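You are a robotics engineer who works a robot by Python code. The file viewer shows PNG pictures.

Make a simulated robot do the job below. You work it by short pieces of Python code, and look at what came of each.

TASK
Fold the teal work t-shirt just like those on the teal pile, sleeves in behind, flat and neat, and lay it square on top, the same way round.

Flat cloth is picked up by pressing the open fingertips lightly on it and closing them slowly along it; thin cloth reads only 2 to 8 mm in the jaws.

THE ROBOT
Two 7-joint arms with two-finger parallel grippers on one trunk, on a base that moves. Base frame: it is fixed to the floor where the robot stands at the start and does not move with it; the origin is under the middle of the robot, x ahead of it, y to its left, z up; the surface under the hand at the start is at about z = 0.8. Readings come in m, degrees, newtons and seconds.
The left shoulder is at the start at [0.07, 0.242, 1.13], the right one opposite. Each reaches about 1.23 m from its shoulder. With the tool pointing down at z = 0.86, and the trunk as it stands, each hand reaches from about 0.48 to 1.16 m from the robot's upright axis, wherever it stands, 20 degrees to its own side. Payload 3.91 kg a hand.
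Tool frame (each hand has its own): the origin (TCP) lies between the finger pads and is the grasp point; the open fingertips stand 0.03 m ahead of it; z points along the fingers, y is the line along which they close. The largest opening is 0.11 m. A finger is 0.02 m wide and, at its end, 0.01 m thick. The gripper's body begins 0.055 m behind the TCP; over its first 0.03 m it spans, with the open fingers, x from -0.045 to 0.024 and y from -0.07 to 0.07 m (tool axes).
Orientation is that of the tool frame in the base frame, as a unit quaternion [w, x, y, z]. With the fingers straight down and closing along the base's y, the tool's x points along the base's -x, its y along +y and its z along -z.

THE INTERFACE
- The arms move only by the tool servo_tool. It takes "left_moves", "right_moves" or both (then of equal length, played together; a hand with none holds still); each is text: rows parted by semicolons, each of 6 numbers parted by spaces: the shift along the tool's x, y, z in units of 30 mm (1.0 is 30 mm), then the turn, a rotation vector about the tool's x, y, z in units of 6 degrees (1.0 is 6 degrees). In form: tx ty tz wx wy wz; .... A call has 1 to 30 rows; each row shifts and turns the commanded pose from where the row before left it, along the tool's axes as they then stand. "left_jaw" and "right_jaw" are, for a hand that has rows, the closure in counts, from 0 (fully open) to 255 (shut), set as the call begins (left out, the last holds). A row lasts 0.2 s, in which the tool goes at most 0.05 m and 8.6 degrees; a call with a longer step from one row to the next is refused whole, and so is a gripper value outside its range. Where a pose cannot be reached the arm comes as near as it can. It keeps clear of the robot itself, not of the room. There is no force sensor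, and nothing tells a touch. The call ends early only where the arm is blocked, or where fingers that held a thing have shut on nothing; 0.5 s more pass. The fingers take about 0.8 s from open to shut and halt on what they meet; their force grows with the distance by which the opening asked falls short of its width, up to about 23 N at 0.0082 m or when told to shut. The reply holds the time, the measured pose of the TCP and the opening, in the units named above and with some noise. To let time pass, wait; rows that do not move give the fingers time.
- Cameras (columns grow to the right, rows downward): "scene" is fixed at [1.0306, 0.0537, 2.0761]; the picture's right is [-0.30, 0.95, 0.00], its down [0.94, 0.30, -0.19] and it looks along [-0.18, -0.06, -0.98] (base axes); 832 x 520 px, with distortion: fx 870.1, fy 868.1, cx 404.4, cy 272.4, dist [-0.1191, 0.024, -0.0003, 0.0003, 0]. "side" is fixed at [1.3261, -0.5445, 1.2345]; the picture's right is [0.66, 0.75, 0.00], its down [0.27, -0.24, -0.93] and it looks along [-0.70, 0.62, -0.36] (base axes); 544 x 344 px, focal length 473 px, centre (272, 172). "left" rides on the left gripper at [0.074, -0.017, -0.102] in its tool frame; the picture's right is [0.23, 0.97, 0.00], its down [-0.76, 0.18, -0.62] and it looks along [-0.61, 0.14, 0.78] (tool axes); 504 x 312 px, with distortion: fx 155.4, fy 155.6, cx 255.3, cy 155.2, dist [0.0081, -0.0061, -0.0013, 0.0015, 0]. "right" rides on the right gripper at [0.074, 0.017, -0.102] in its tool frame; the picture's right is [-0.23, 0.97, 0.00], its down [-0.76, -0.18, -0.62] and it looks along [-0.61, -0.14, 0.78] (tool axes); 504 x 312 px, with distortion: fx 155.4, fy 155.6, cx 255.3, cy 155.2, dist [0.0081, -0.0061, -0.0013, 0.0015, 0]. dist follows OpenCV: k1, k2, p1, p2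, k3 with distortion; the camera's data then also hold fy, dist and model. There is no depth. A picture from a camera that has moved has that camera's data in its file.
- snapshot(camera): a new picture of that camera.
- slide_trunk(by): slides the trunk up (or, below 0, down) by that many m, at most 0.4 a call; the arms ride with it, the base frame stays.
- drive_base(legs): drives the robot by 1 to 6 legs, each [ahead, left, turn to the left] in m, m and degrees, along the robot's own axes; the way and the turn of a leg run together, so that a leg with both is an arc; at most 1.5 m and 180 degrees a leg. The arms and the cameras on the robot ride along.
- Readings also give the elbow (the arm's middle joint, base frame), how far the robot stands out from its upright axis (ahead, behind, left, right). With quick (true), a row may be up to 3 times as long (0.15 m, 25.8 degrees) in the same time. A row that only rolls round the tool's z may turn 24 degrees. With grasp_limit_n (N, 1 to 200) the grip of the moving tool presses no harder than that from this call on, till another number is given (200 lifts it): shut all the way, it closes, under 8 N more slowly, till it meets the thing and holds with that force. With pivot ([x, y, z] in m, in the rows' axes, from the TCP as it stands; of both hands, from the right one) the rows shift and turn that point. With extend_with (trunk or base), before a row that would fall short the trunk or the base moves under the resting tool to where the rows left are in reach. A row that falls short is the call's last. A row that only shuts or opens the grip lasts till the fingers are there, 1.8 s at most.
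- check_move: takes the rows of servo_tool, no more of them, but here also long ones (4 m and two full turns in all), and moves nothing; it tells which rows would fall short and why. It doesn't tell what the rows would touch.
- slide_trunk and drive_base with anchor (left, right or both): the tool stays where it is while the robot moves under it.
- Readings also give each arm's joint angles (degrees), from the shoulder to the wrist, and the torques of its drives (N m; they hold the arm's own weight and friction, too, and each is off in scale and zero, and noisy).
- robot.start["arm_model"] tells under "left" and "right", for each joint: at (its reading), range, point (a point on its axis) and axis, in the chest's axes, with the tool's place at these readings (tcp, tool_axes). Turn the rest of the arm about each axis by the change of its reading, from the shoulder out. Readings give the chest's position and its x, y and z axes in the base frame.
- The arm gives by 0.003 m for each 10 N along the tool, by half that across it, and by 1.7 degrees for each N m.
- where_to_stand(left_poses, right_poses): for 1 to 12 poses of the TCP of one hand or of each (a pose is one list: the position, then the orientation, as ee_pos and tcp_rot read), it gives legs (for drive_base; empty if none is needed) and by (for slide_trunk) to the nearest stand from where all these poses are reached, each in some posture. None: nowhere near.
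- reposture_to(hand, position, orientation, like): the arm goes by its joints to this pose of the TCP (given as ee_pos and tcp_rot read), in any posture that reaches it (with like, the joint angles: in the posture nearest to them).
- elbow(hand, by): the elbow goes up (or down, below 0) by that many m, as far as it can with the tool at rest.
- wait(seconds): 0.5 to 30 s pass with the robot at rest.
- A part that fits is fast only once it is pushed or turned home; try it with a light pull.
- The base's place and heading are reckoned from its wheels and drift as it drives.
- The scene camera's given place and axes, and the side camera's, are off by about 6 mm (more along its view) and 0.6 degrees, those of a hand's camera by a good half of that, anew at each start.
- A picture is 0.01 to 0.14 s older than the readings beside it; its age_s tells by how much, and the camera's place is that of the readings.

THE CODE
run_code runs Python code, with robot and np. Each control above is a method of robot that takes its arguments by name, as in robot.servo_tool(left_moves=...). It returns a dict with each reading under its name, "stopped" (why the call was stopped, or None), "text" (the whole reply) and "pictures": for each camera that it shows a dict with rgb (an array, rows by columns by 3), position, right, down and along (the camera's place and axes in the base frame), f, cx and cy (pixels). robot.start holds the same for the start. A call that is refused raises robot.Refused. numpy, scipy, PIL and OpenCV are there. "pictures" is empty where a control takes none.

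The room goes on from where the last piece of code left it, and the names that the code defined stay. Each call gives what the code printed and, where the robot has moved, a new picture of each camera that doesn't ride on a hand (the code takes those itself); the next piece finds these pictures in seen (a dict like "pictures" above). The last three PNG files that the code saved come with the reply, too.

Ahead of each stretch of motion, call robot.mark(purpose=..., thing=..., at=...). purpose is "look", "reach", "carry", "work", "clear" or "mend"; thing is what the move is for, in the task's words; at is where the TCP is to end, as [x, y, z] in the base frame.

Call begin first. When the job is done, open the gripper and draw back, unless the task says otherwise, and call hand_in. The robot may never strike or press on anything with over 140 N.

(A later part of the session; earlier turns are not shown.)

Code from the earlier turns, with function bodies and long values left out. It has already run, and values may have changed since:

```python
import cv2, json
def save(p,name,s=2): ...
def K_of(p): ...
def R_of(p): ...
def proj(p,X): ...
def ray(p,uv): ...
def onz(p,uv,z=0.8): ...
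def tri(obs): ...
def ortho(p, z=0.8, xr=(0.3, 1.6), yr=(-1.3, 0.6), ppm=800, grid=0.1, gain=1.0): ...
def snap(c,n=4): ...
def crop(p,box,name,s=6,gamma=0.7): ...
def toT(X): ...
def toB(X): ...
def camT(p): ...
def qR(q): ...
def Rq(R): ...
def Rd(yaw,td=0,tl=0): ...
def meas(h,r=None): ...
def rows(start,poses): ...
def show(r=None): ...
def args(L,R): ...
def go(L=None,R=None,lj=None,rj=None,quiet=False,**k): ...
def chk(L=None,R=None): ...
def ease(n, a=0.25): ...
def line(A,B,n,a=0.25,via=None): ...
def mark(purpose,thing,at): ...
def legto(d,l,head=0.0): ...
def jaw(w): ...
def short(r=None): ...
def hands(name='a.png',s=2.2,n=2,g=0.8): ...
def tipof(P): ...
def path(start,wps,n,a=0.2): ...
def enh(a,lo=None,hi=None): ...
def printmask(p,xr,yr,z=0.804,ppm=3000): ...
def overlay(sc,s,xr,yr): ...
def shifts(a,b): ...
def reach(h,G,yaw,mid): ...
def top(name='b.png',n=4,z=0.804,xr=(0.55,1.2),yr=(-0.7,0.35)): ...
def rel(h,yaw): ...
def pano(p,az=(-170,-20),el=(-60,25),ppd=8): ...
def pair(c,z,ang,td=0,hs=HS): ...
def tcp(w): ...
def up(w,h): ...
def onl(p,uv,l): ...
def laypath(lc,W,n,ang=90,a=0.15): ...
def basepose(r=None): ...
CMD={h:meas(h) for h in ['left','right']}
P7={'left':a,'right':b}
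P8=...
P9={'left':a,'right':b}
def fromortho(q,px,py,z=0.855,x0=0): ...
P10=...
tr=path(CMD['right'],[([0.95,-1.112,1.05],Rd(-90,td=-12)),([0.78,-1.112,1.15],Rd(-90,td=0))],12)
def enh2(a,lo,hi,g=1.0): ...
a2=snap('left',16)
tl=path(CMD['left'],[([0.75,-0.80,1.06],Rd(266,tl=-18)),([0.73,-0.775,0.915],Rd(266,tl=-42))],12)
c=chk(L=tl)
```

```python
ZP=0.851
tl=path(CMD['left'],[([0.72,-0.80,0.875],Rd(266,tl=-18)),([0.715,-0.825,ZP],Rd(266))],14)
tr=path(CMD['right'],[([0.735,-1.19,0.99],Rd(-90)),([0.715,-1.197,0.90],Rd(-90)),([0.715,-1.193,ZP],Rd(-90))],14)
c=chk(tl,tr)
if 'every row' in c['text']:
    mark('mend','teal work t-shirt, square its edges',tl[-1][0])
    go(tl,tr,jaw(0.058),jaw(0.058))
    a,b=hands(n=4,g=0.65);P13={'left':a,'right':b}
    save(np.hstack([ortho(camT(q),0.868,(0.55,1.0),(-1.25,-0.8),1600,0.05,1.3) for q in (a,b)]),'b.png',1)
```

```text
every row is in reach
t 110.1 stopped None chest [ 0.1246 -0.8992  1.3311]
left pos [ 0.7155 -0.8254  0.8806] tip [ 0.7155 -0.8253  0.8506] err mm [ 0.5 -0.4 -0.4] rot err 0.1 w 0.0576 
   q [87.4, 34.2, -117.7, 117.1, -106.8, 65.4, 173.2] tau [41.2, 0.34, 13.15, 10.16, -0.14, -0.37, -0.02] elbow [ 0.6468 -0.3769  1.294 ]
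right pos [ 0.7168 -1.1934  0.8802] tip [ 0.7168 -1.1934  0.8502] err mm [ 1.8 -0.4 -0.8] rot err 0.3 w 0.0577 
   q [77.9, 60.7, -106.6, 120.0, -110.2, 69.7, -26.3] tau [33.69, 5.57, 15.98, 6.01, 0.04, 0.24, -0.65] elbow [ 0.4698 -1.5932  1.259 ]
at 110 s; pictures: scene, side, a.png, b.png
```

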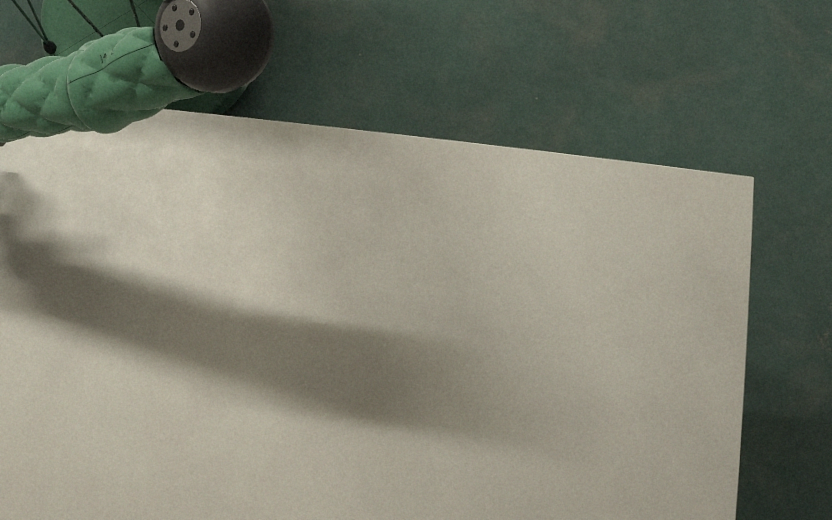

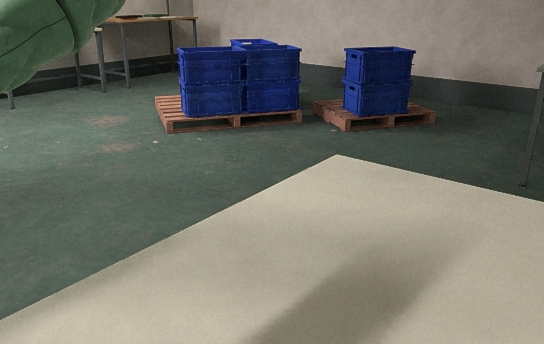

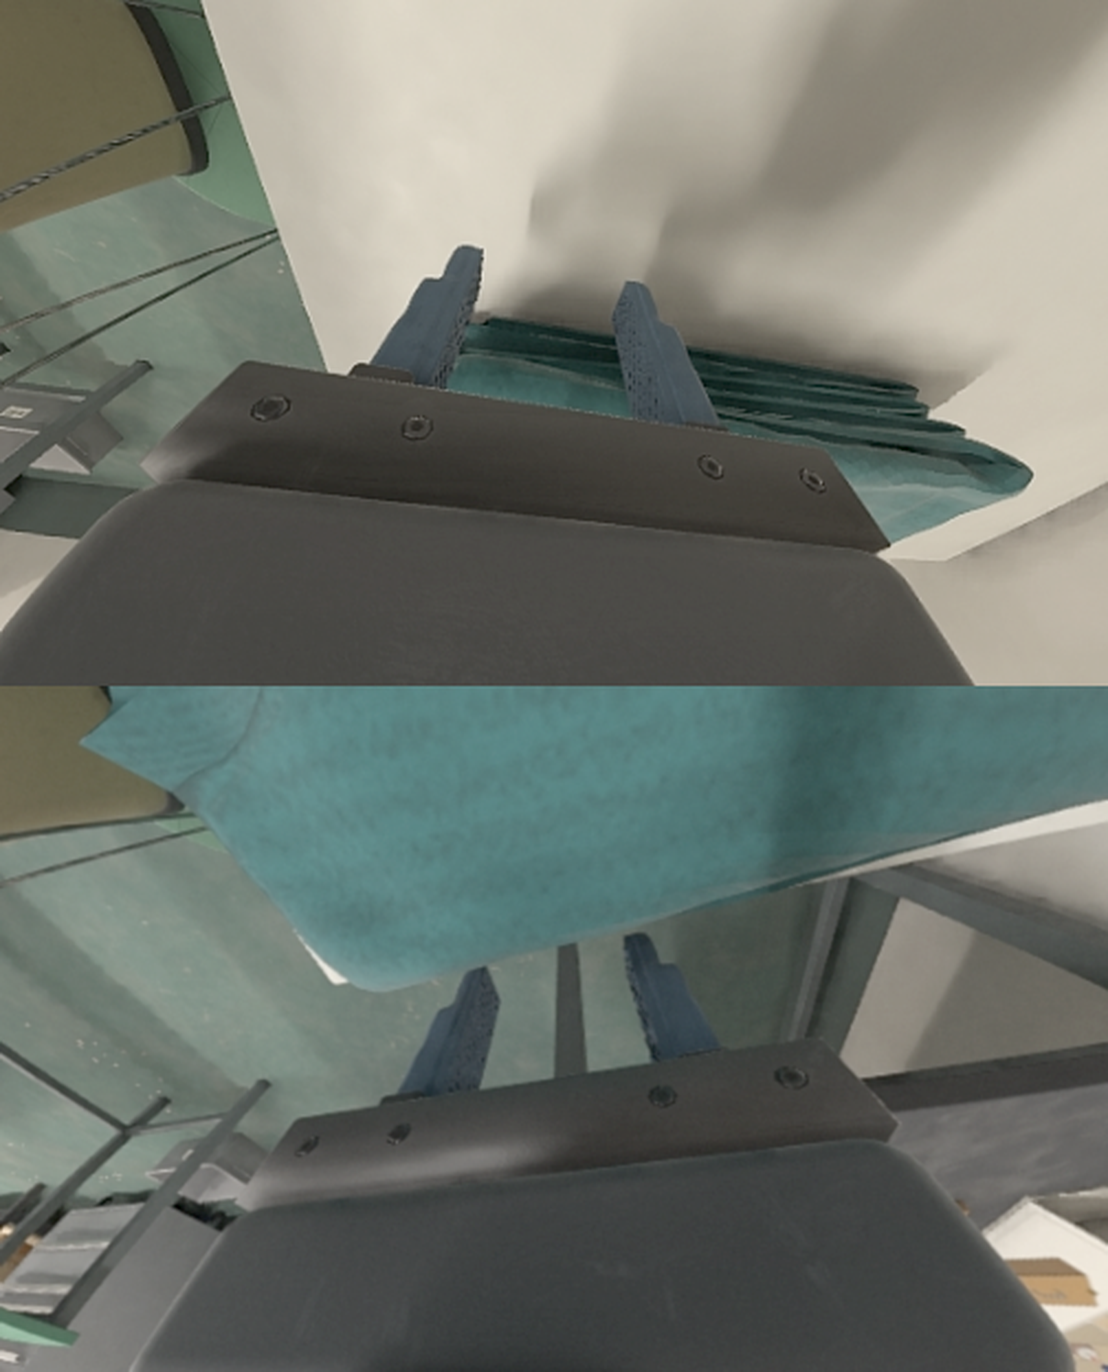

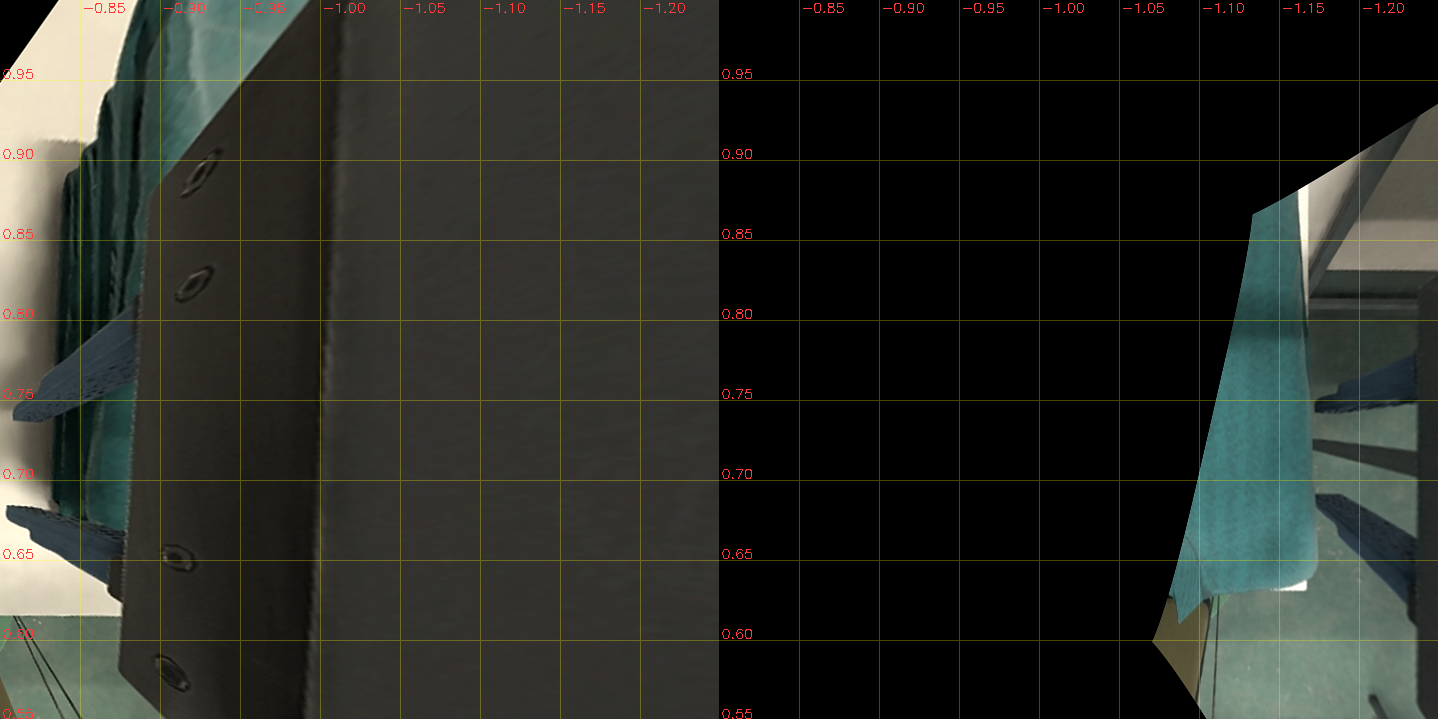

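```python
tl=path(CMD['left'],[([0.724,-0.838,ZP],Rd(266)),([0.726,-0.860,ZP],Rd(266))],8)
tr=path(CMD['right'],[([0.712,-1.176,ZP],Rd(-90))],8)
c=chk(tl,tr)
if 'every row' in c['text']:
    go(tl,tr)
    a,b=hands(n=4,g=0.65);P14={'left':a,'right':b}
    save(np.hstack([ortho(camT(q),0.868,(0.55,1.0),(-1.25,-0.8),1600,0.05,1.3) for q in (a,b)]),'b.png',1)
```

```text
every row is in reach
t 112.1 stopped None chest [ 0.1249 -0.8992  1.3295]
left pos [ 0.7267 -0.8599  0.8809] tip [ 0.7267 -0.8598  0.8509] err mm [ 0.7  0.1 -0.1] rot err 0.2 w 0.0576 
   q [85.5, 31.1, -114.5, 114.5, -106.1, 67.6, 173.6] tau [43.74, 0.04, 12.53, 11.3, -0.32, -0.46, 0.0] elbow [ 0.6602 -0.4028  1.277 ]
right pos [ 0.7137 -1.1767  0.8804] tip [ 0.7137 -1.1766  0.8504] err mm [ 1.7 -0.7 -0.6] rot err 0.3 w 0.0577 
   q [77.6, 59.4, -106.2, 120.7, -110.6, 70.4, -24.3] tau [34.19, 5.78, 15.56, 6.27, -0.03, 0.06, -0.65] elbow [ 0.4803 -1.5861  1.254 ]
at 112 s; pictures: scene, side, a.png, b.png
```

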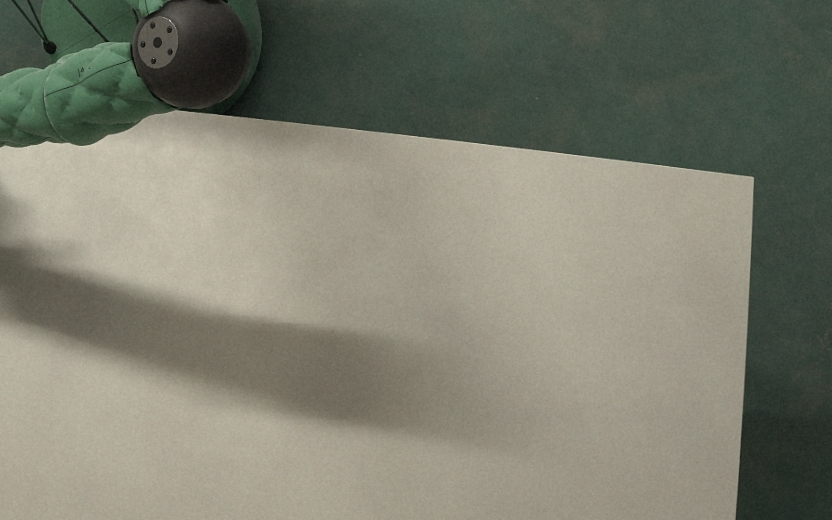

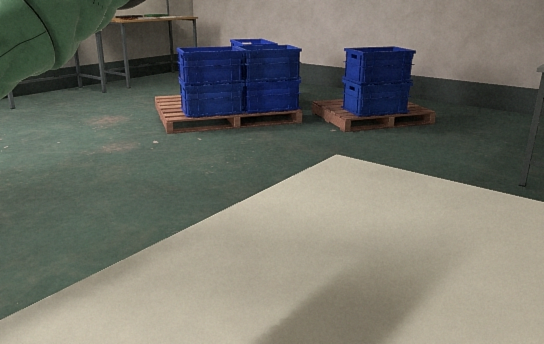

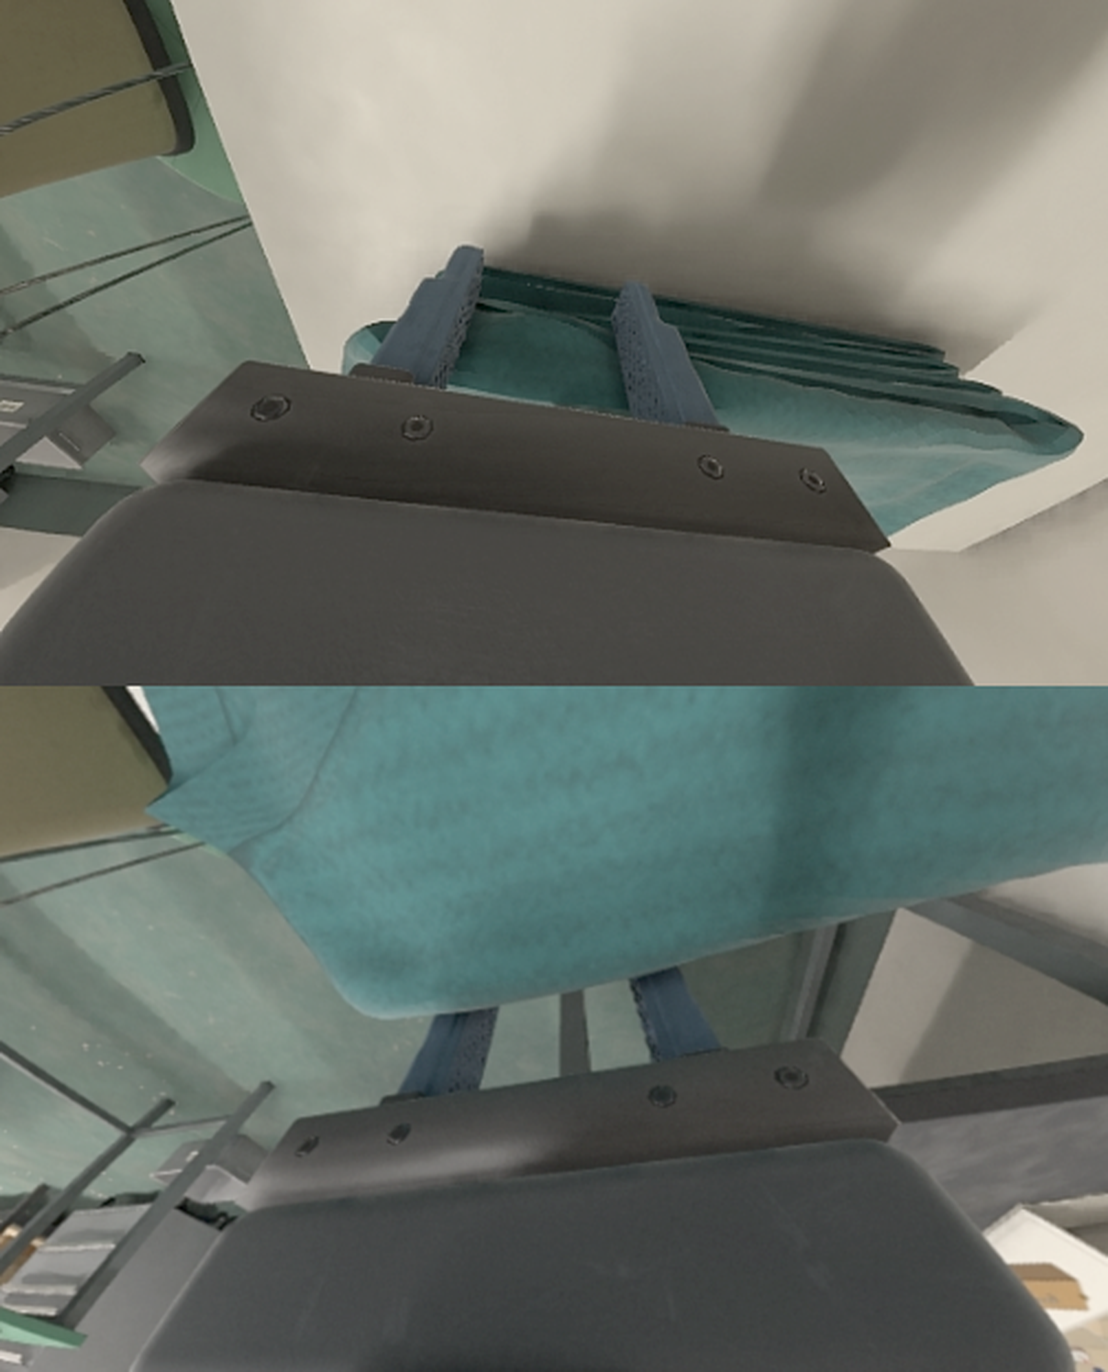

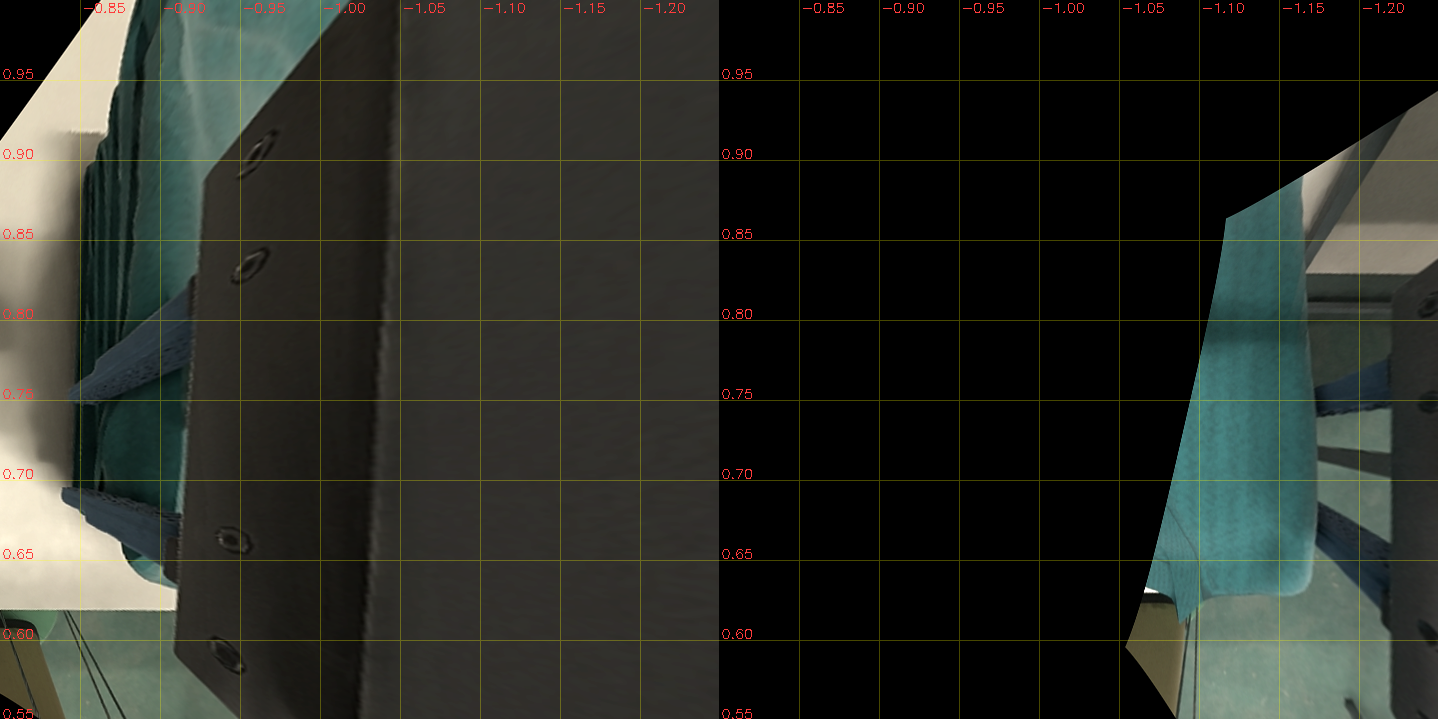

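```python
tl=path(CMD['left'],[([0.728,-0.835,0.862],Rd(266)),([0.74,-0.83,0.95],Rd(266)),([0.78,-0.885,1.15],Rd(266))],14)
tr=path(CMD['right'],[([0.714,-1.195,0.862],Rd(-90)),([0.73,-1.195,0.95],Rd(-90)),([0.78,-1.112,1.15],Rd(-90))],14)
c=chk(tl,tr)
if 'every row' in c['text']:
    mark('clear','teal work t-shirt',tr[-1][0])
    go(tl[:],tr[:],quiet=True);short()
    a,b=hands(n=8);P15={'left':a,'right':b}
    save(np.hstack([ortho(camT(q),0.868,(0.5,1.1),(-1.25,-0.8),1600,0.05,1.3) for q in (a,b)]),'b.png',1)
    crop(a,(140,10,380,190),'c.png',5.5,0.6)
```

```text
every row is in reach
l tip [ 0.7808 -0.8857  1.1497] err [ 0.8 -0.8 -0.3] w 0.0576 tau [43.96, -0.01, 15.38, 3.12, -0.3, -0.39, -0.06]
r tip [ 0.7807 -1.1129  1.1491] err [ 0.7 -1.  -0.9] w 0.0577 tau [39.33, -1.92, 18.1, 0.76, -0.1, 0.16, -0.61]
at 115 s; pictures: scene, side, a.png, b.png, c.png
```

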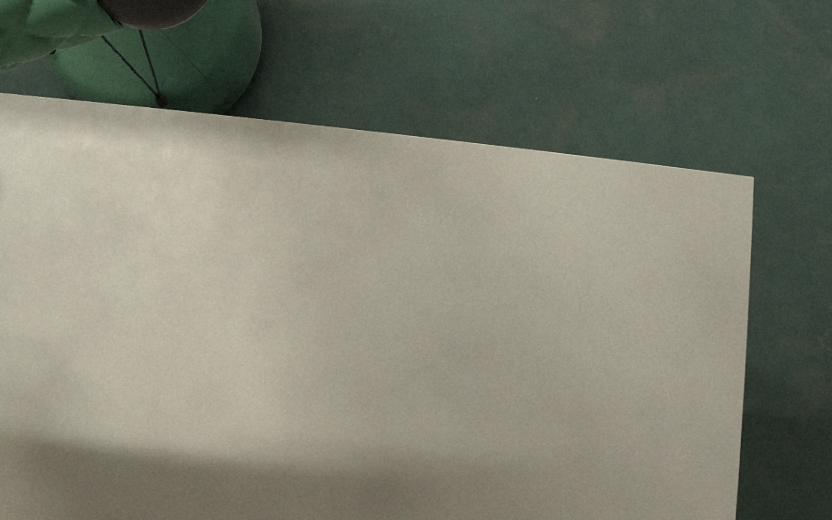

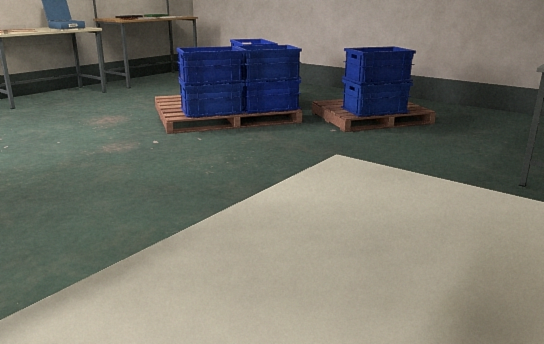

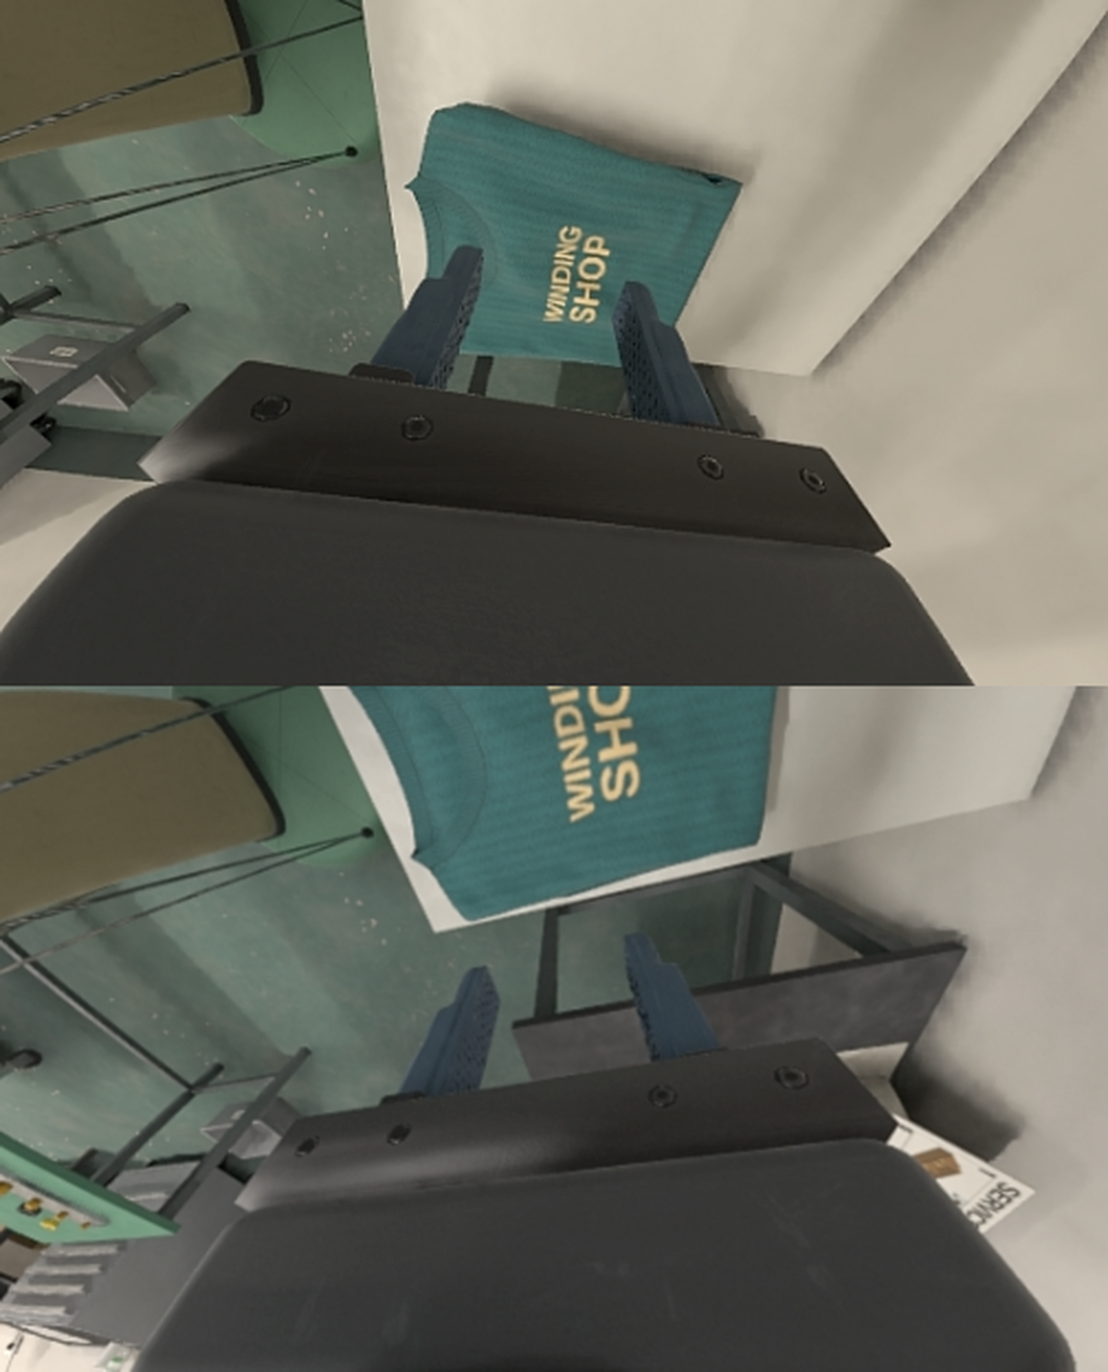

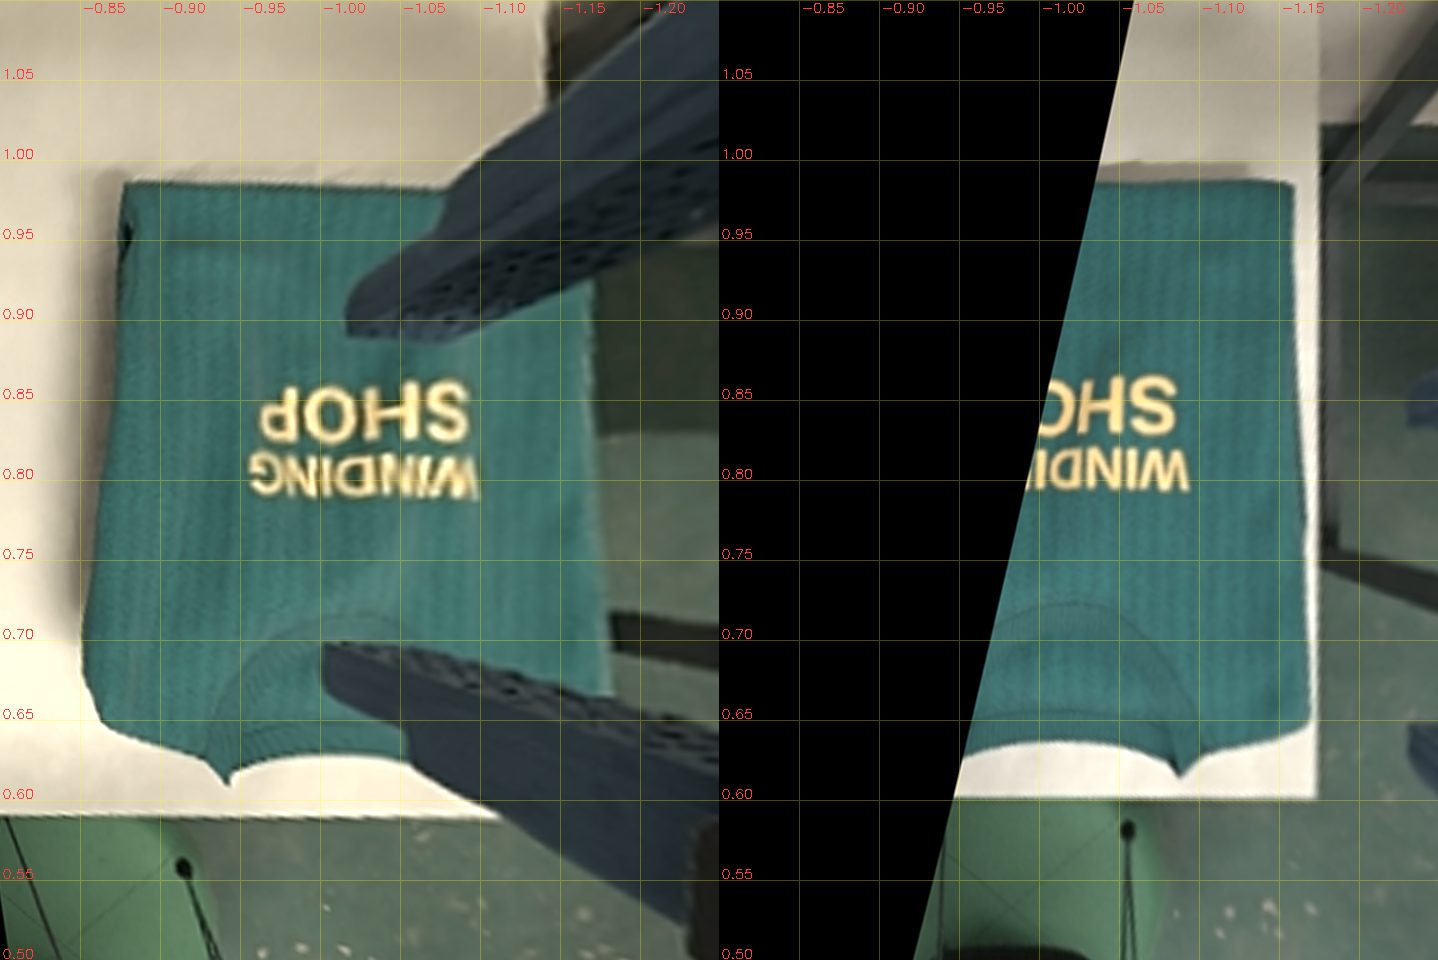

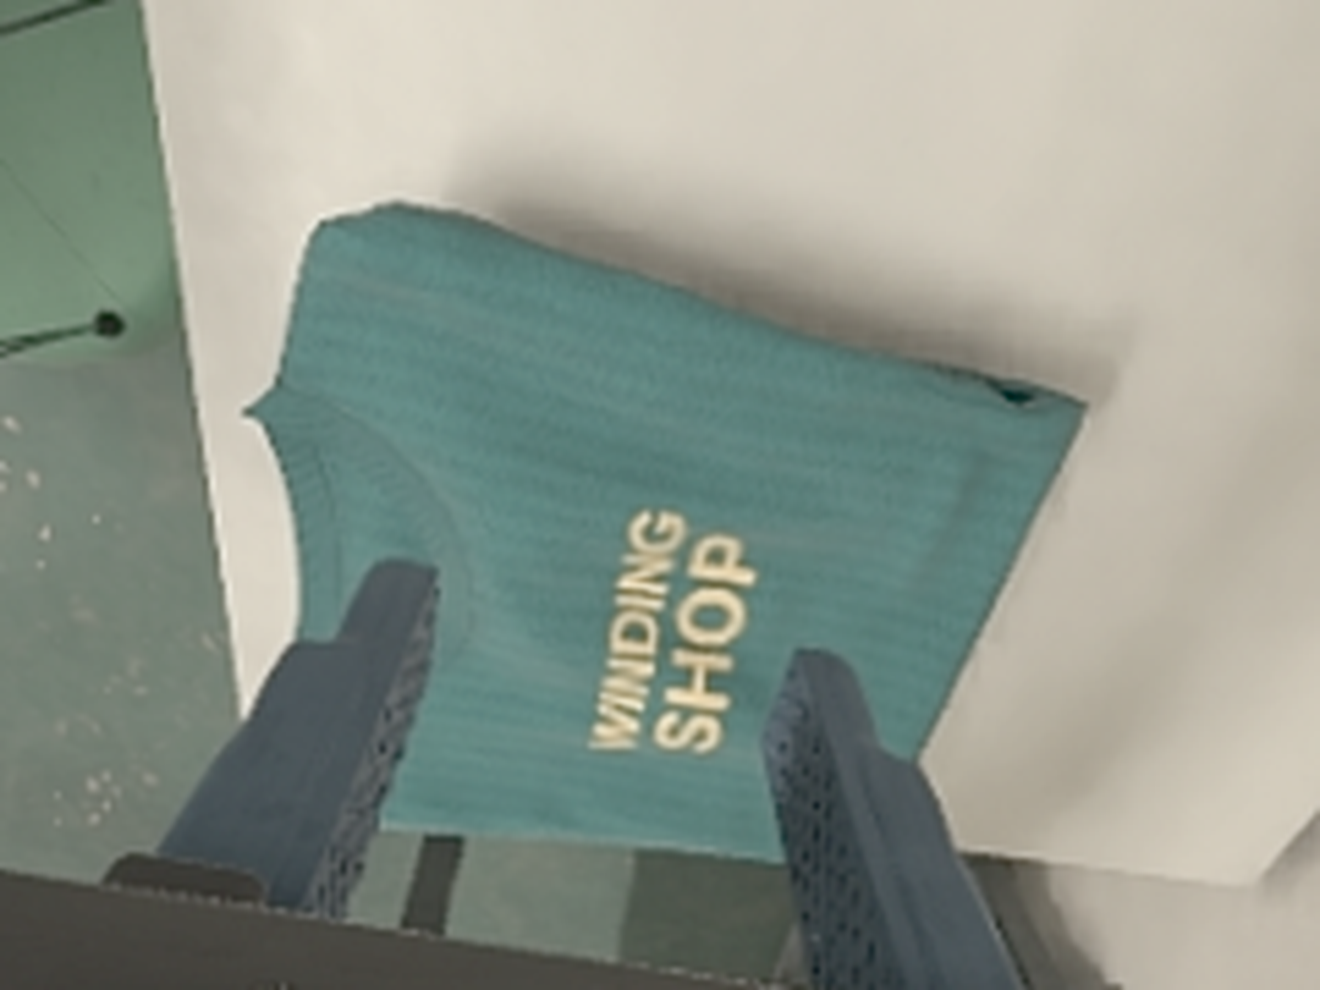

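```python
tl=path(CMD['left'],[([0.74,-0.86,1.19],Rd(262))],5)
tr=path(CMD['right'],[([0.74,-1.112,1.19],Rd(-90))],5)
c=chk(tl,tr)
if 'every row' in c['text']:
    mark('clear','teal work t-shirt',tr[-1][0])
    go(tl,tr,0,0,quiet=True);short()
    a,b=snap('left',8),snap('right',8)
    save(np.hstack([ortho(camT(P7['left']),0.85,(0.5,1.1),(-1.25,-0.8),1600,0.05,1.3),ortho(camT(a),0.875,(0.5,1.1),(-1.25,-0.8),1600,0.05,1.3)]),'b.png',1)
    crop(a,(140,10,380,190),'c.png',5,0.6)
```

```text
every row is in reach
l tip [ 0.7398 -0.8601  1.19  ] err [-0.2 -0.3  0. ] w 0.11 tau [42.09, -2.7, 14.82, 2.47, -0.19, -0.37, -0.14]
r tip [ 0.7399 -1.1123  1.1898] err [-0.1 -0.3 -0.2] w 0.1098 tau [37.65, -3.7, 17.13, -0.69, -0.05, 0.21, -0.65]
at 117 s; pictures: scene, side, b.png, c.png
```

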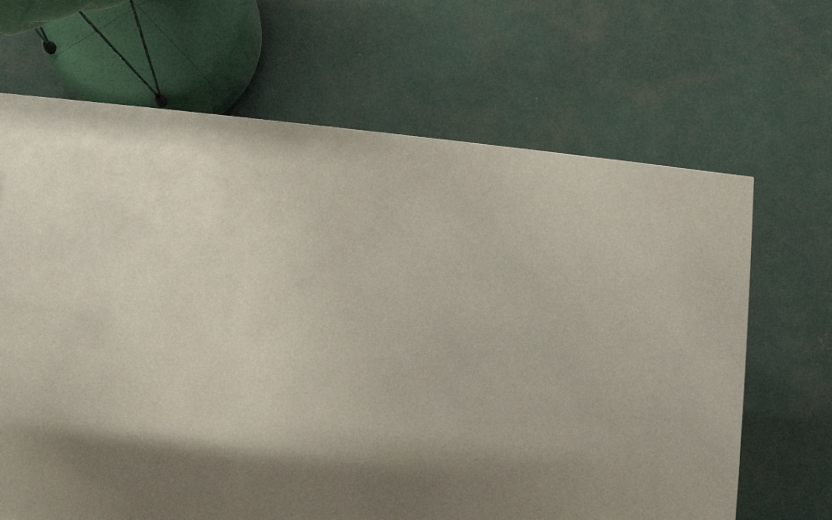

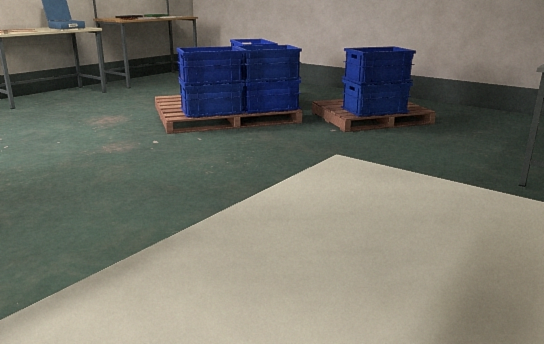

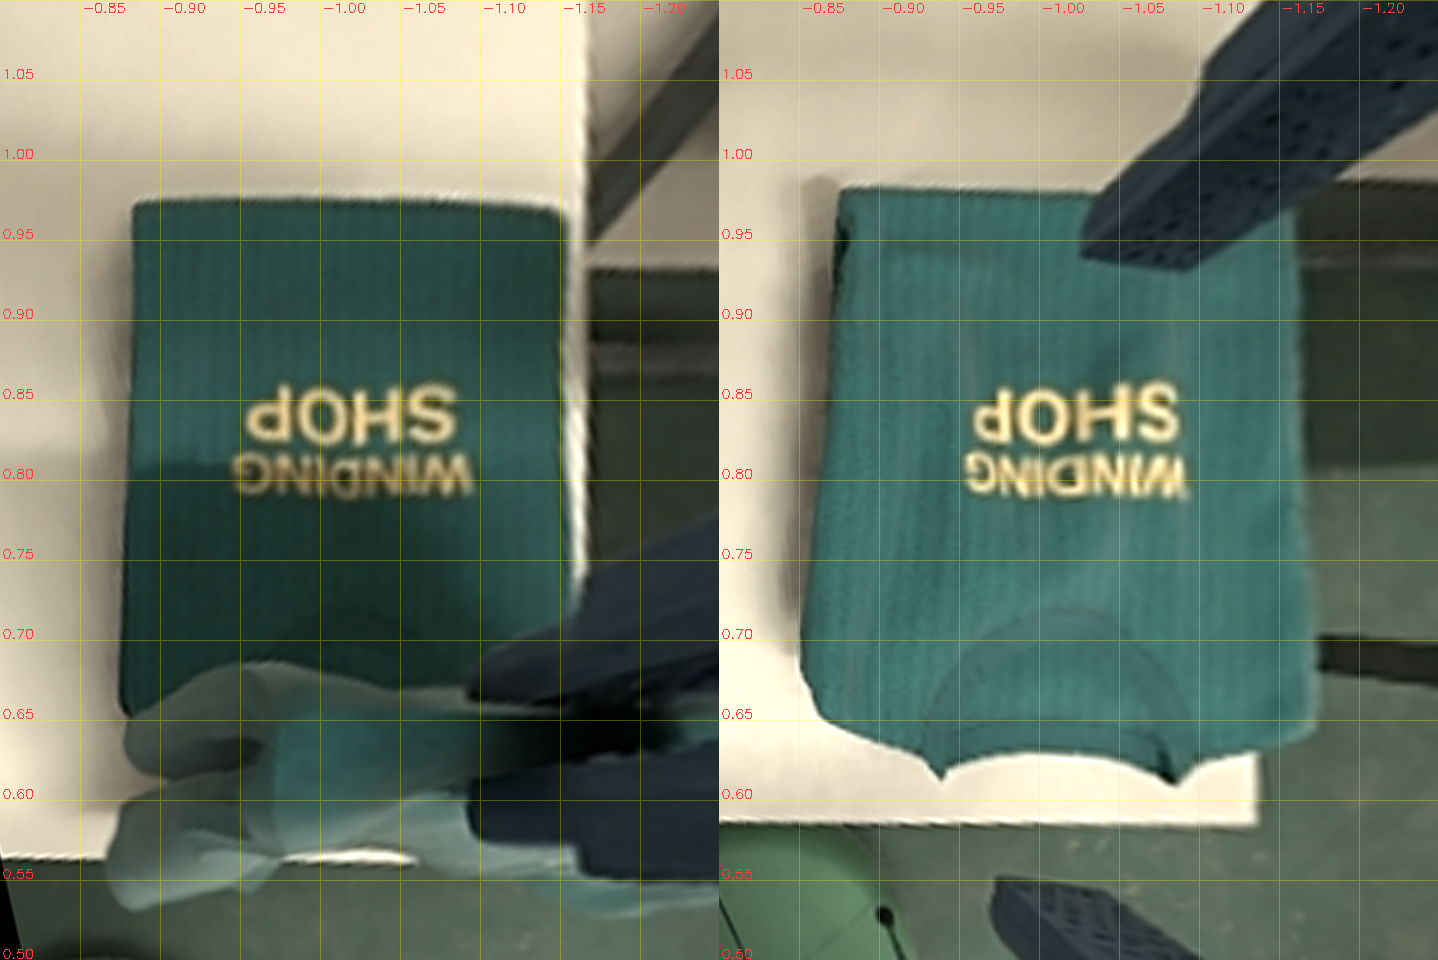

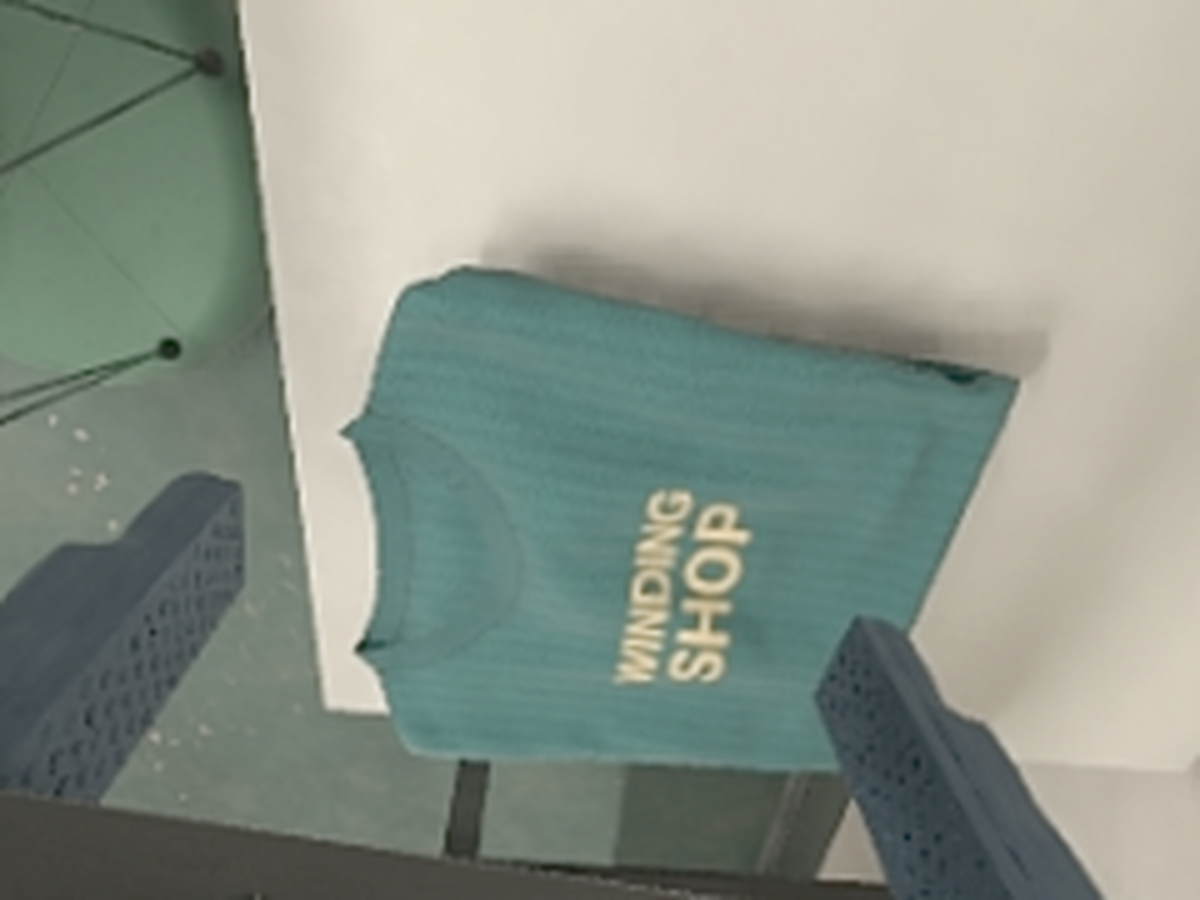

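Request:
hand_in()

```text
Handed in.
```

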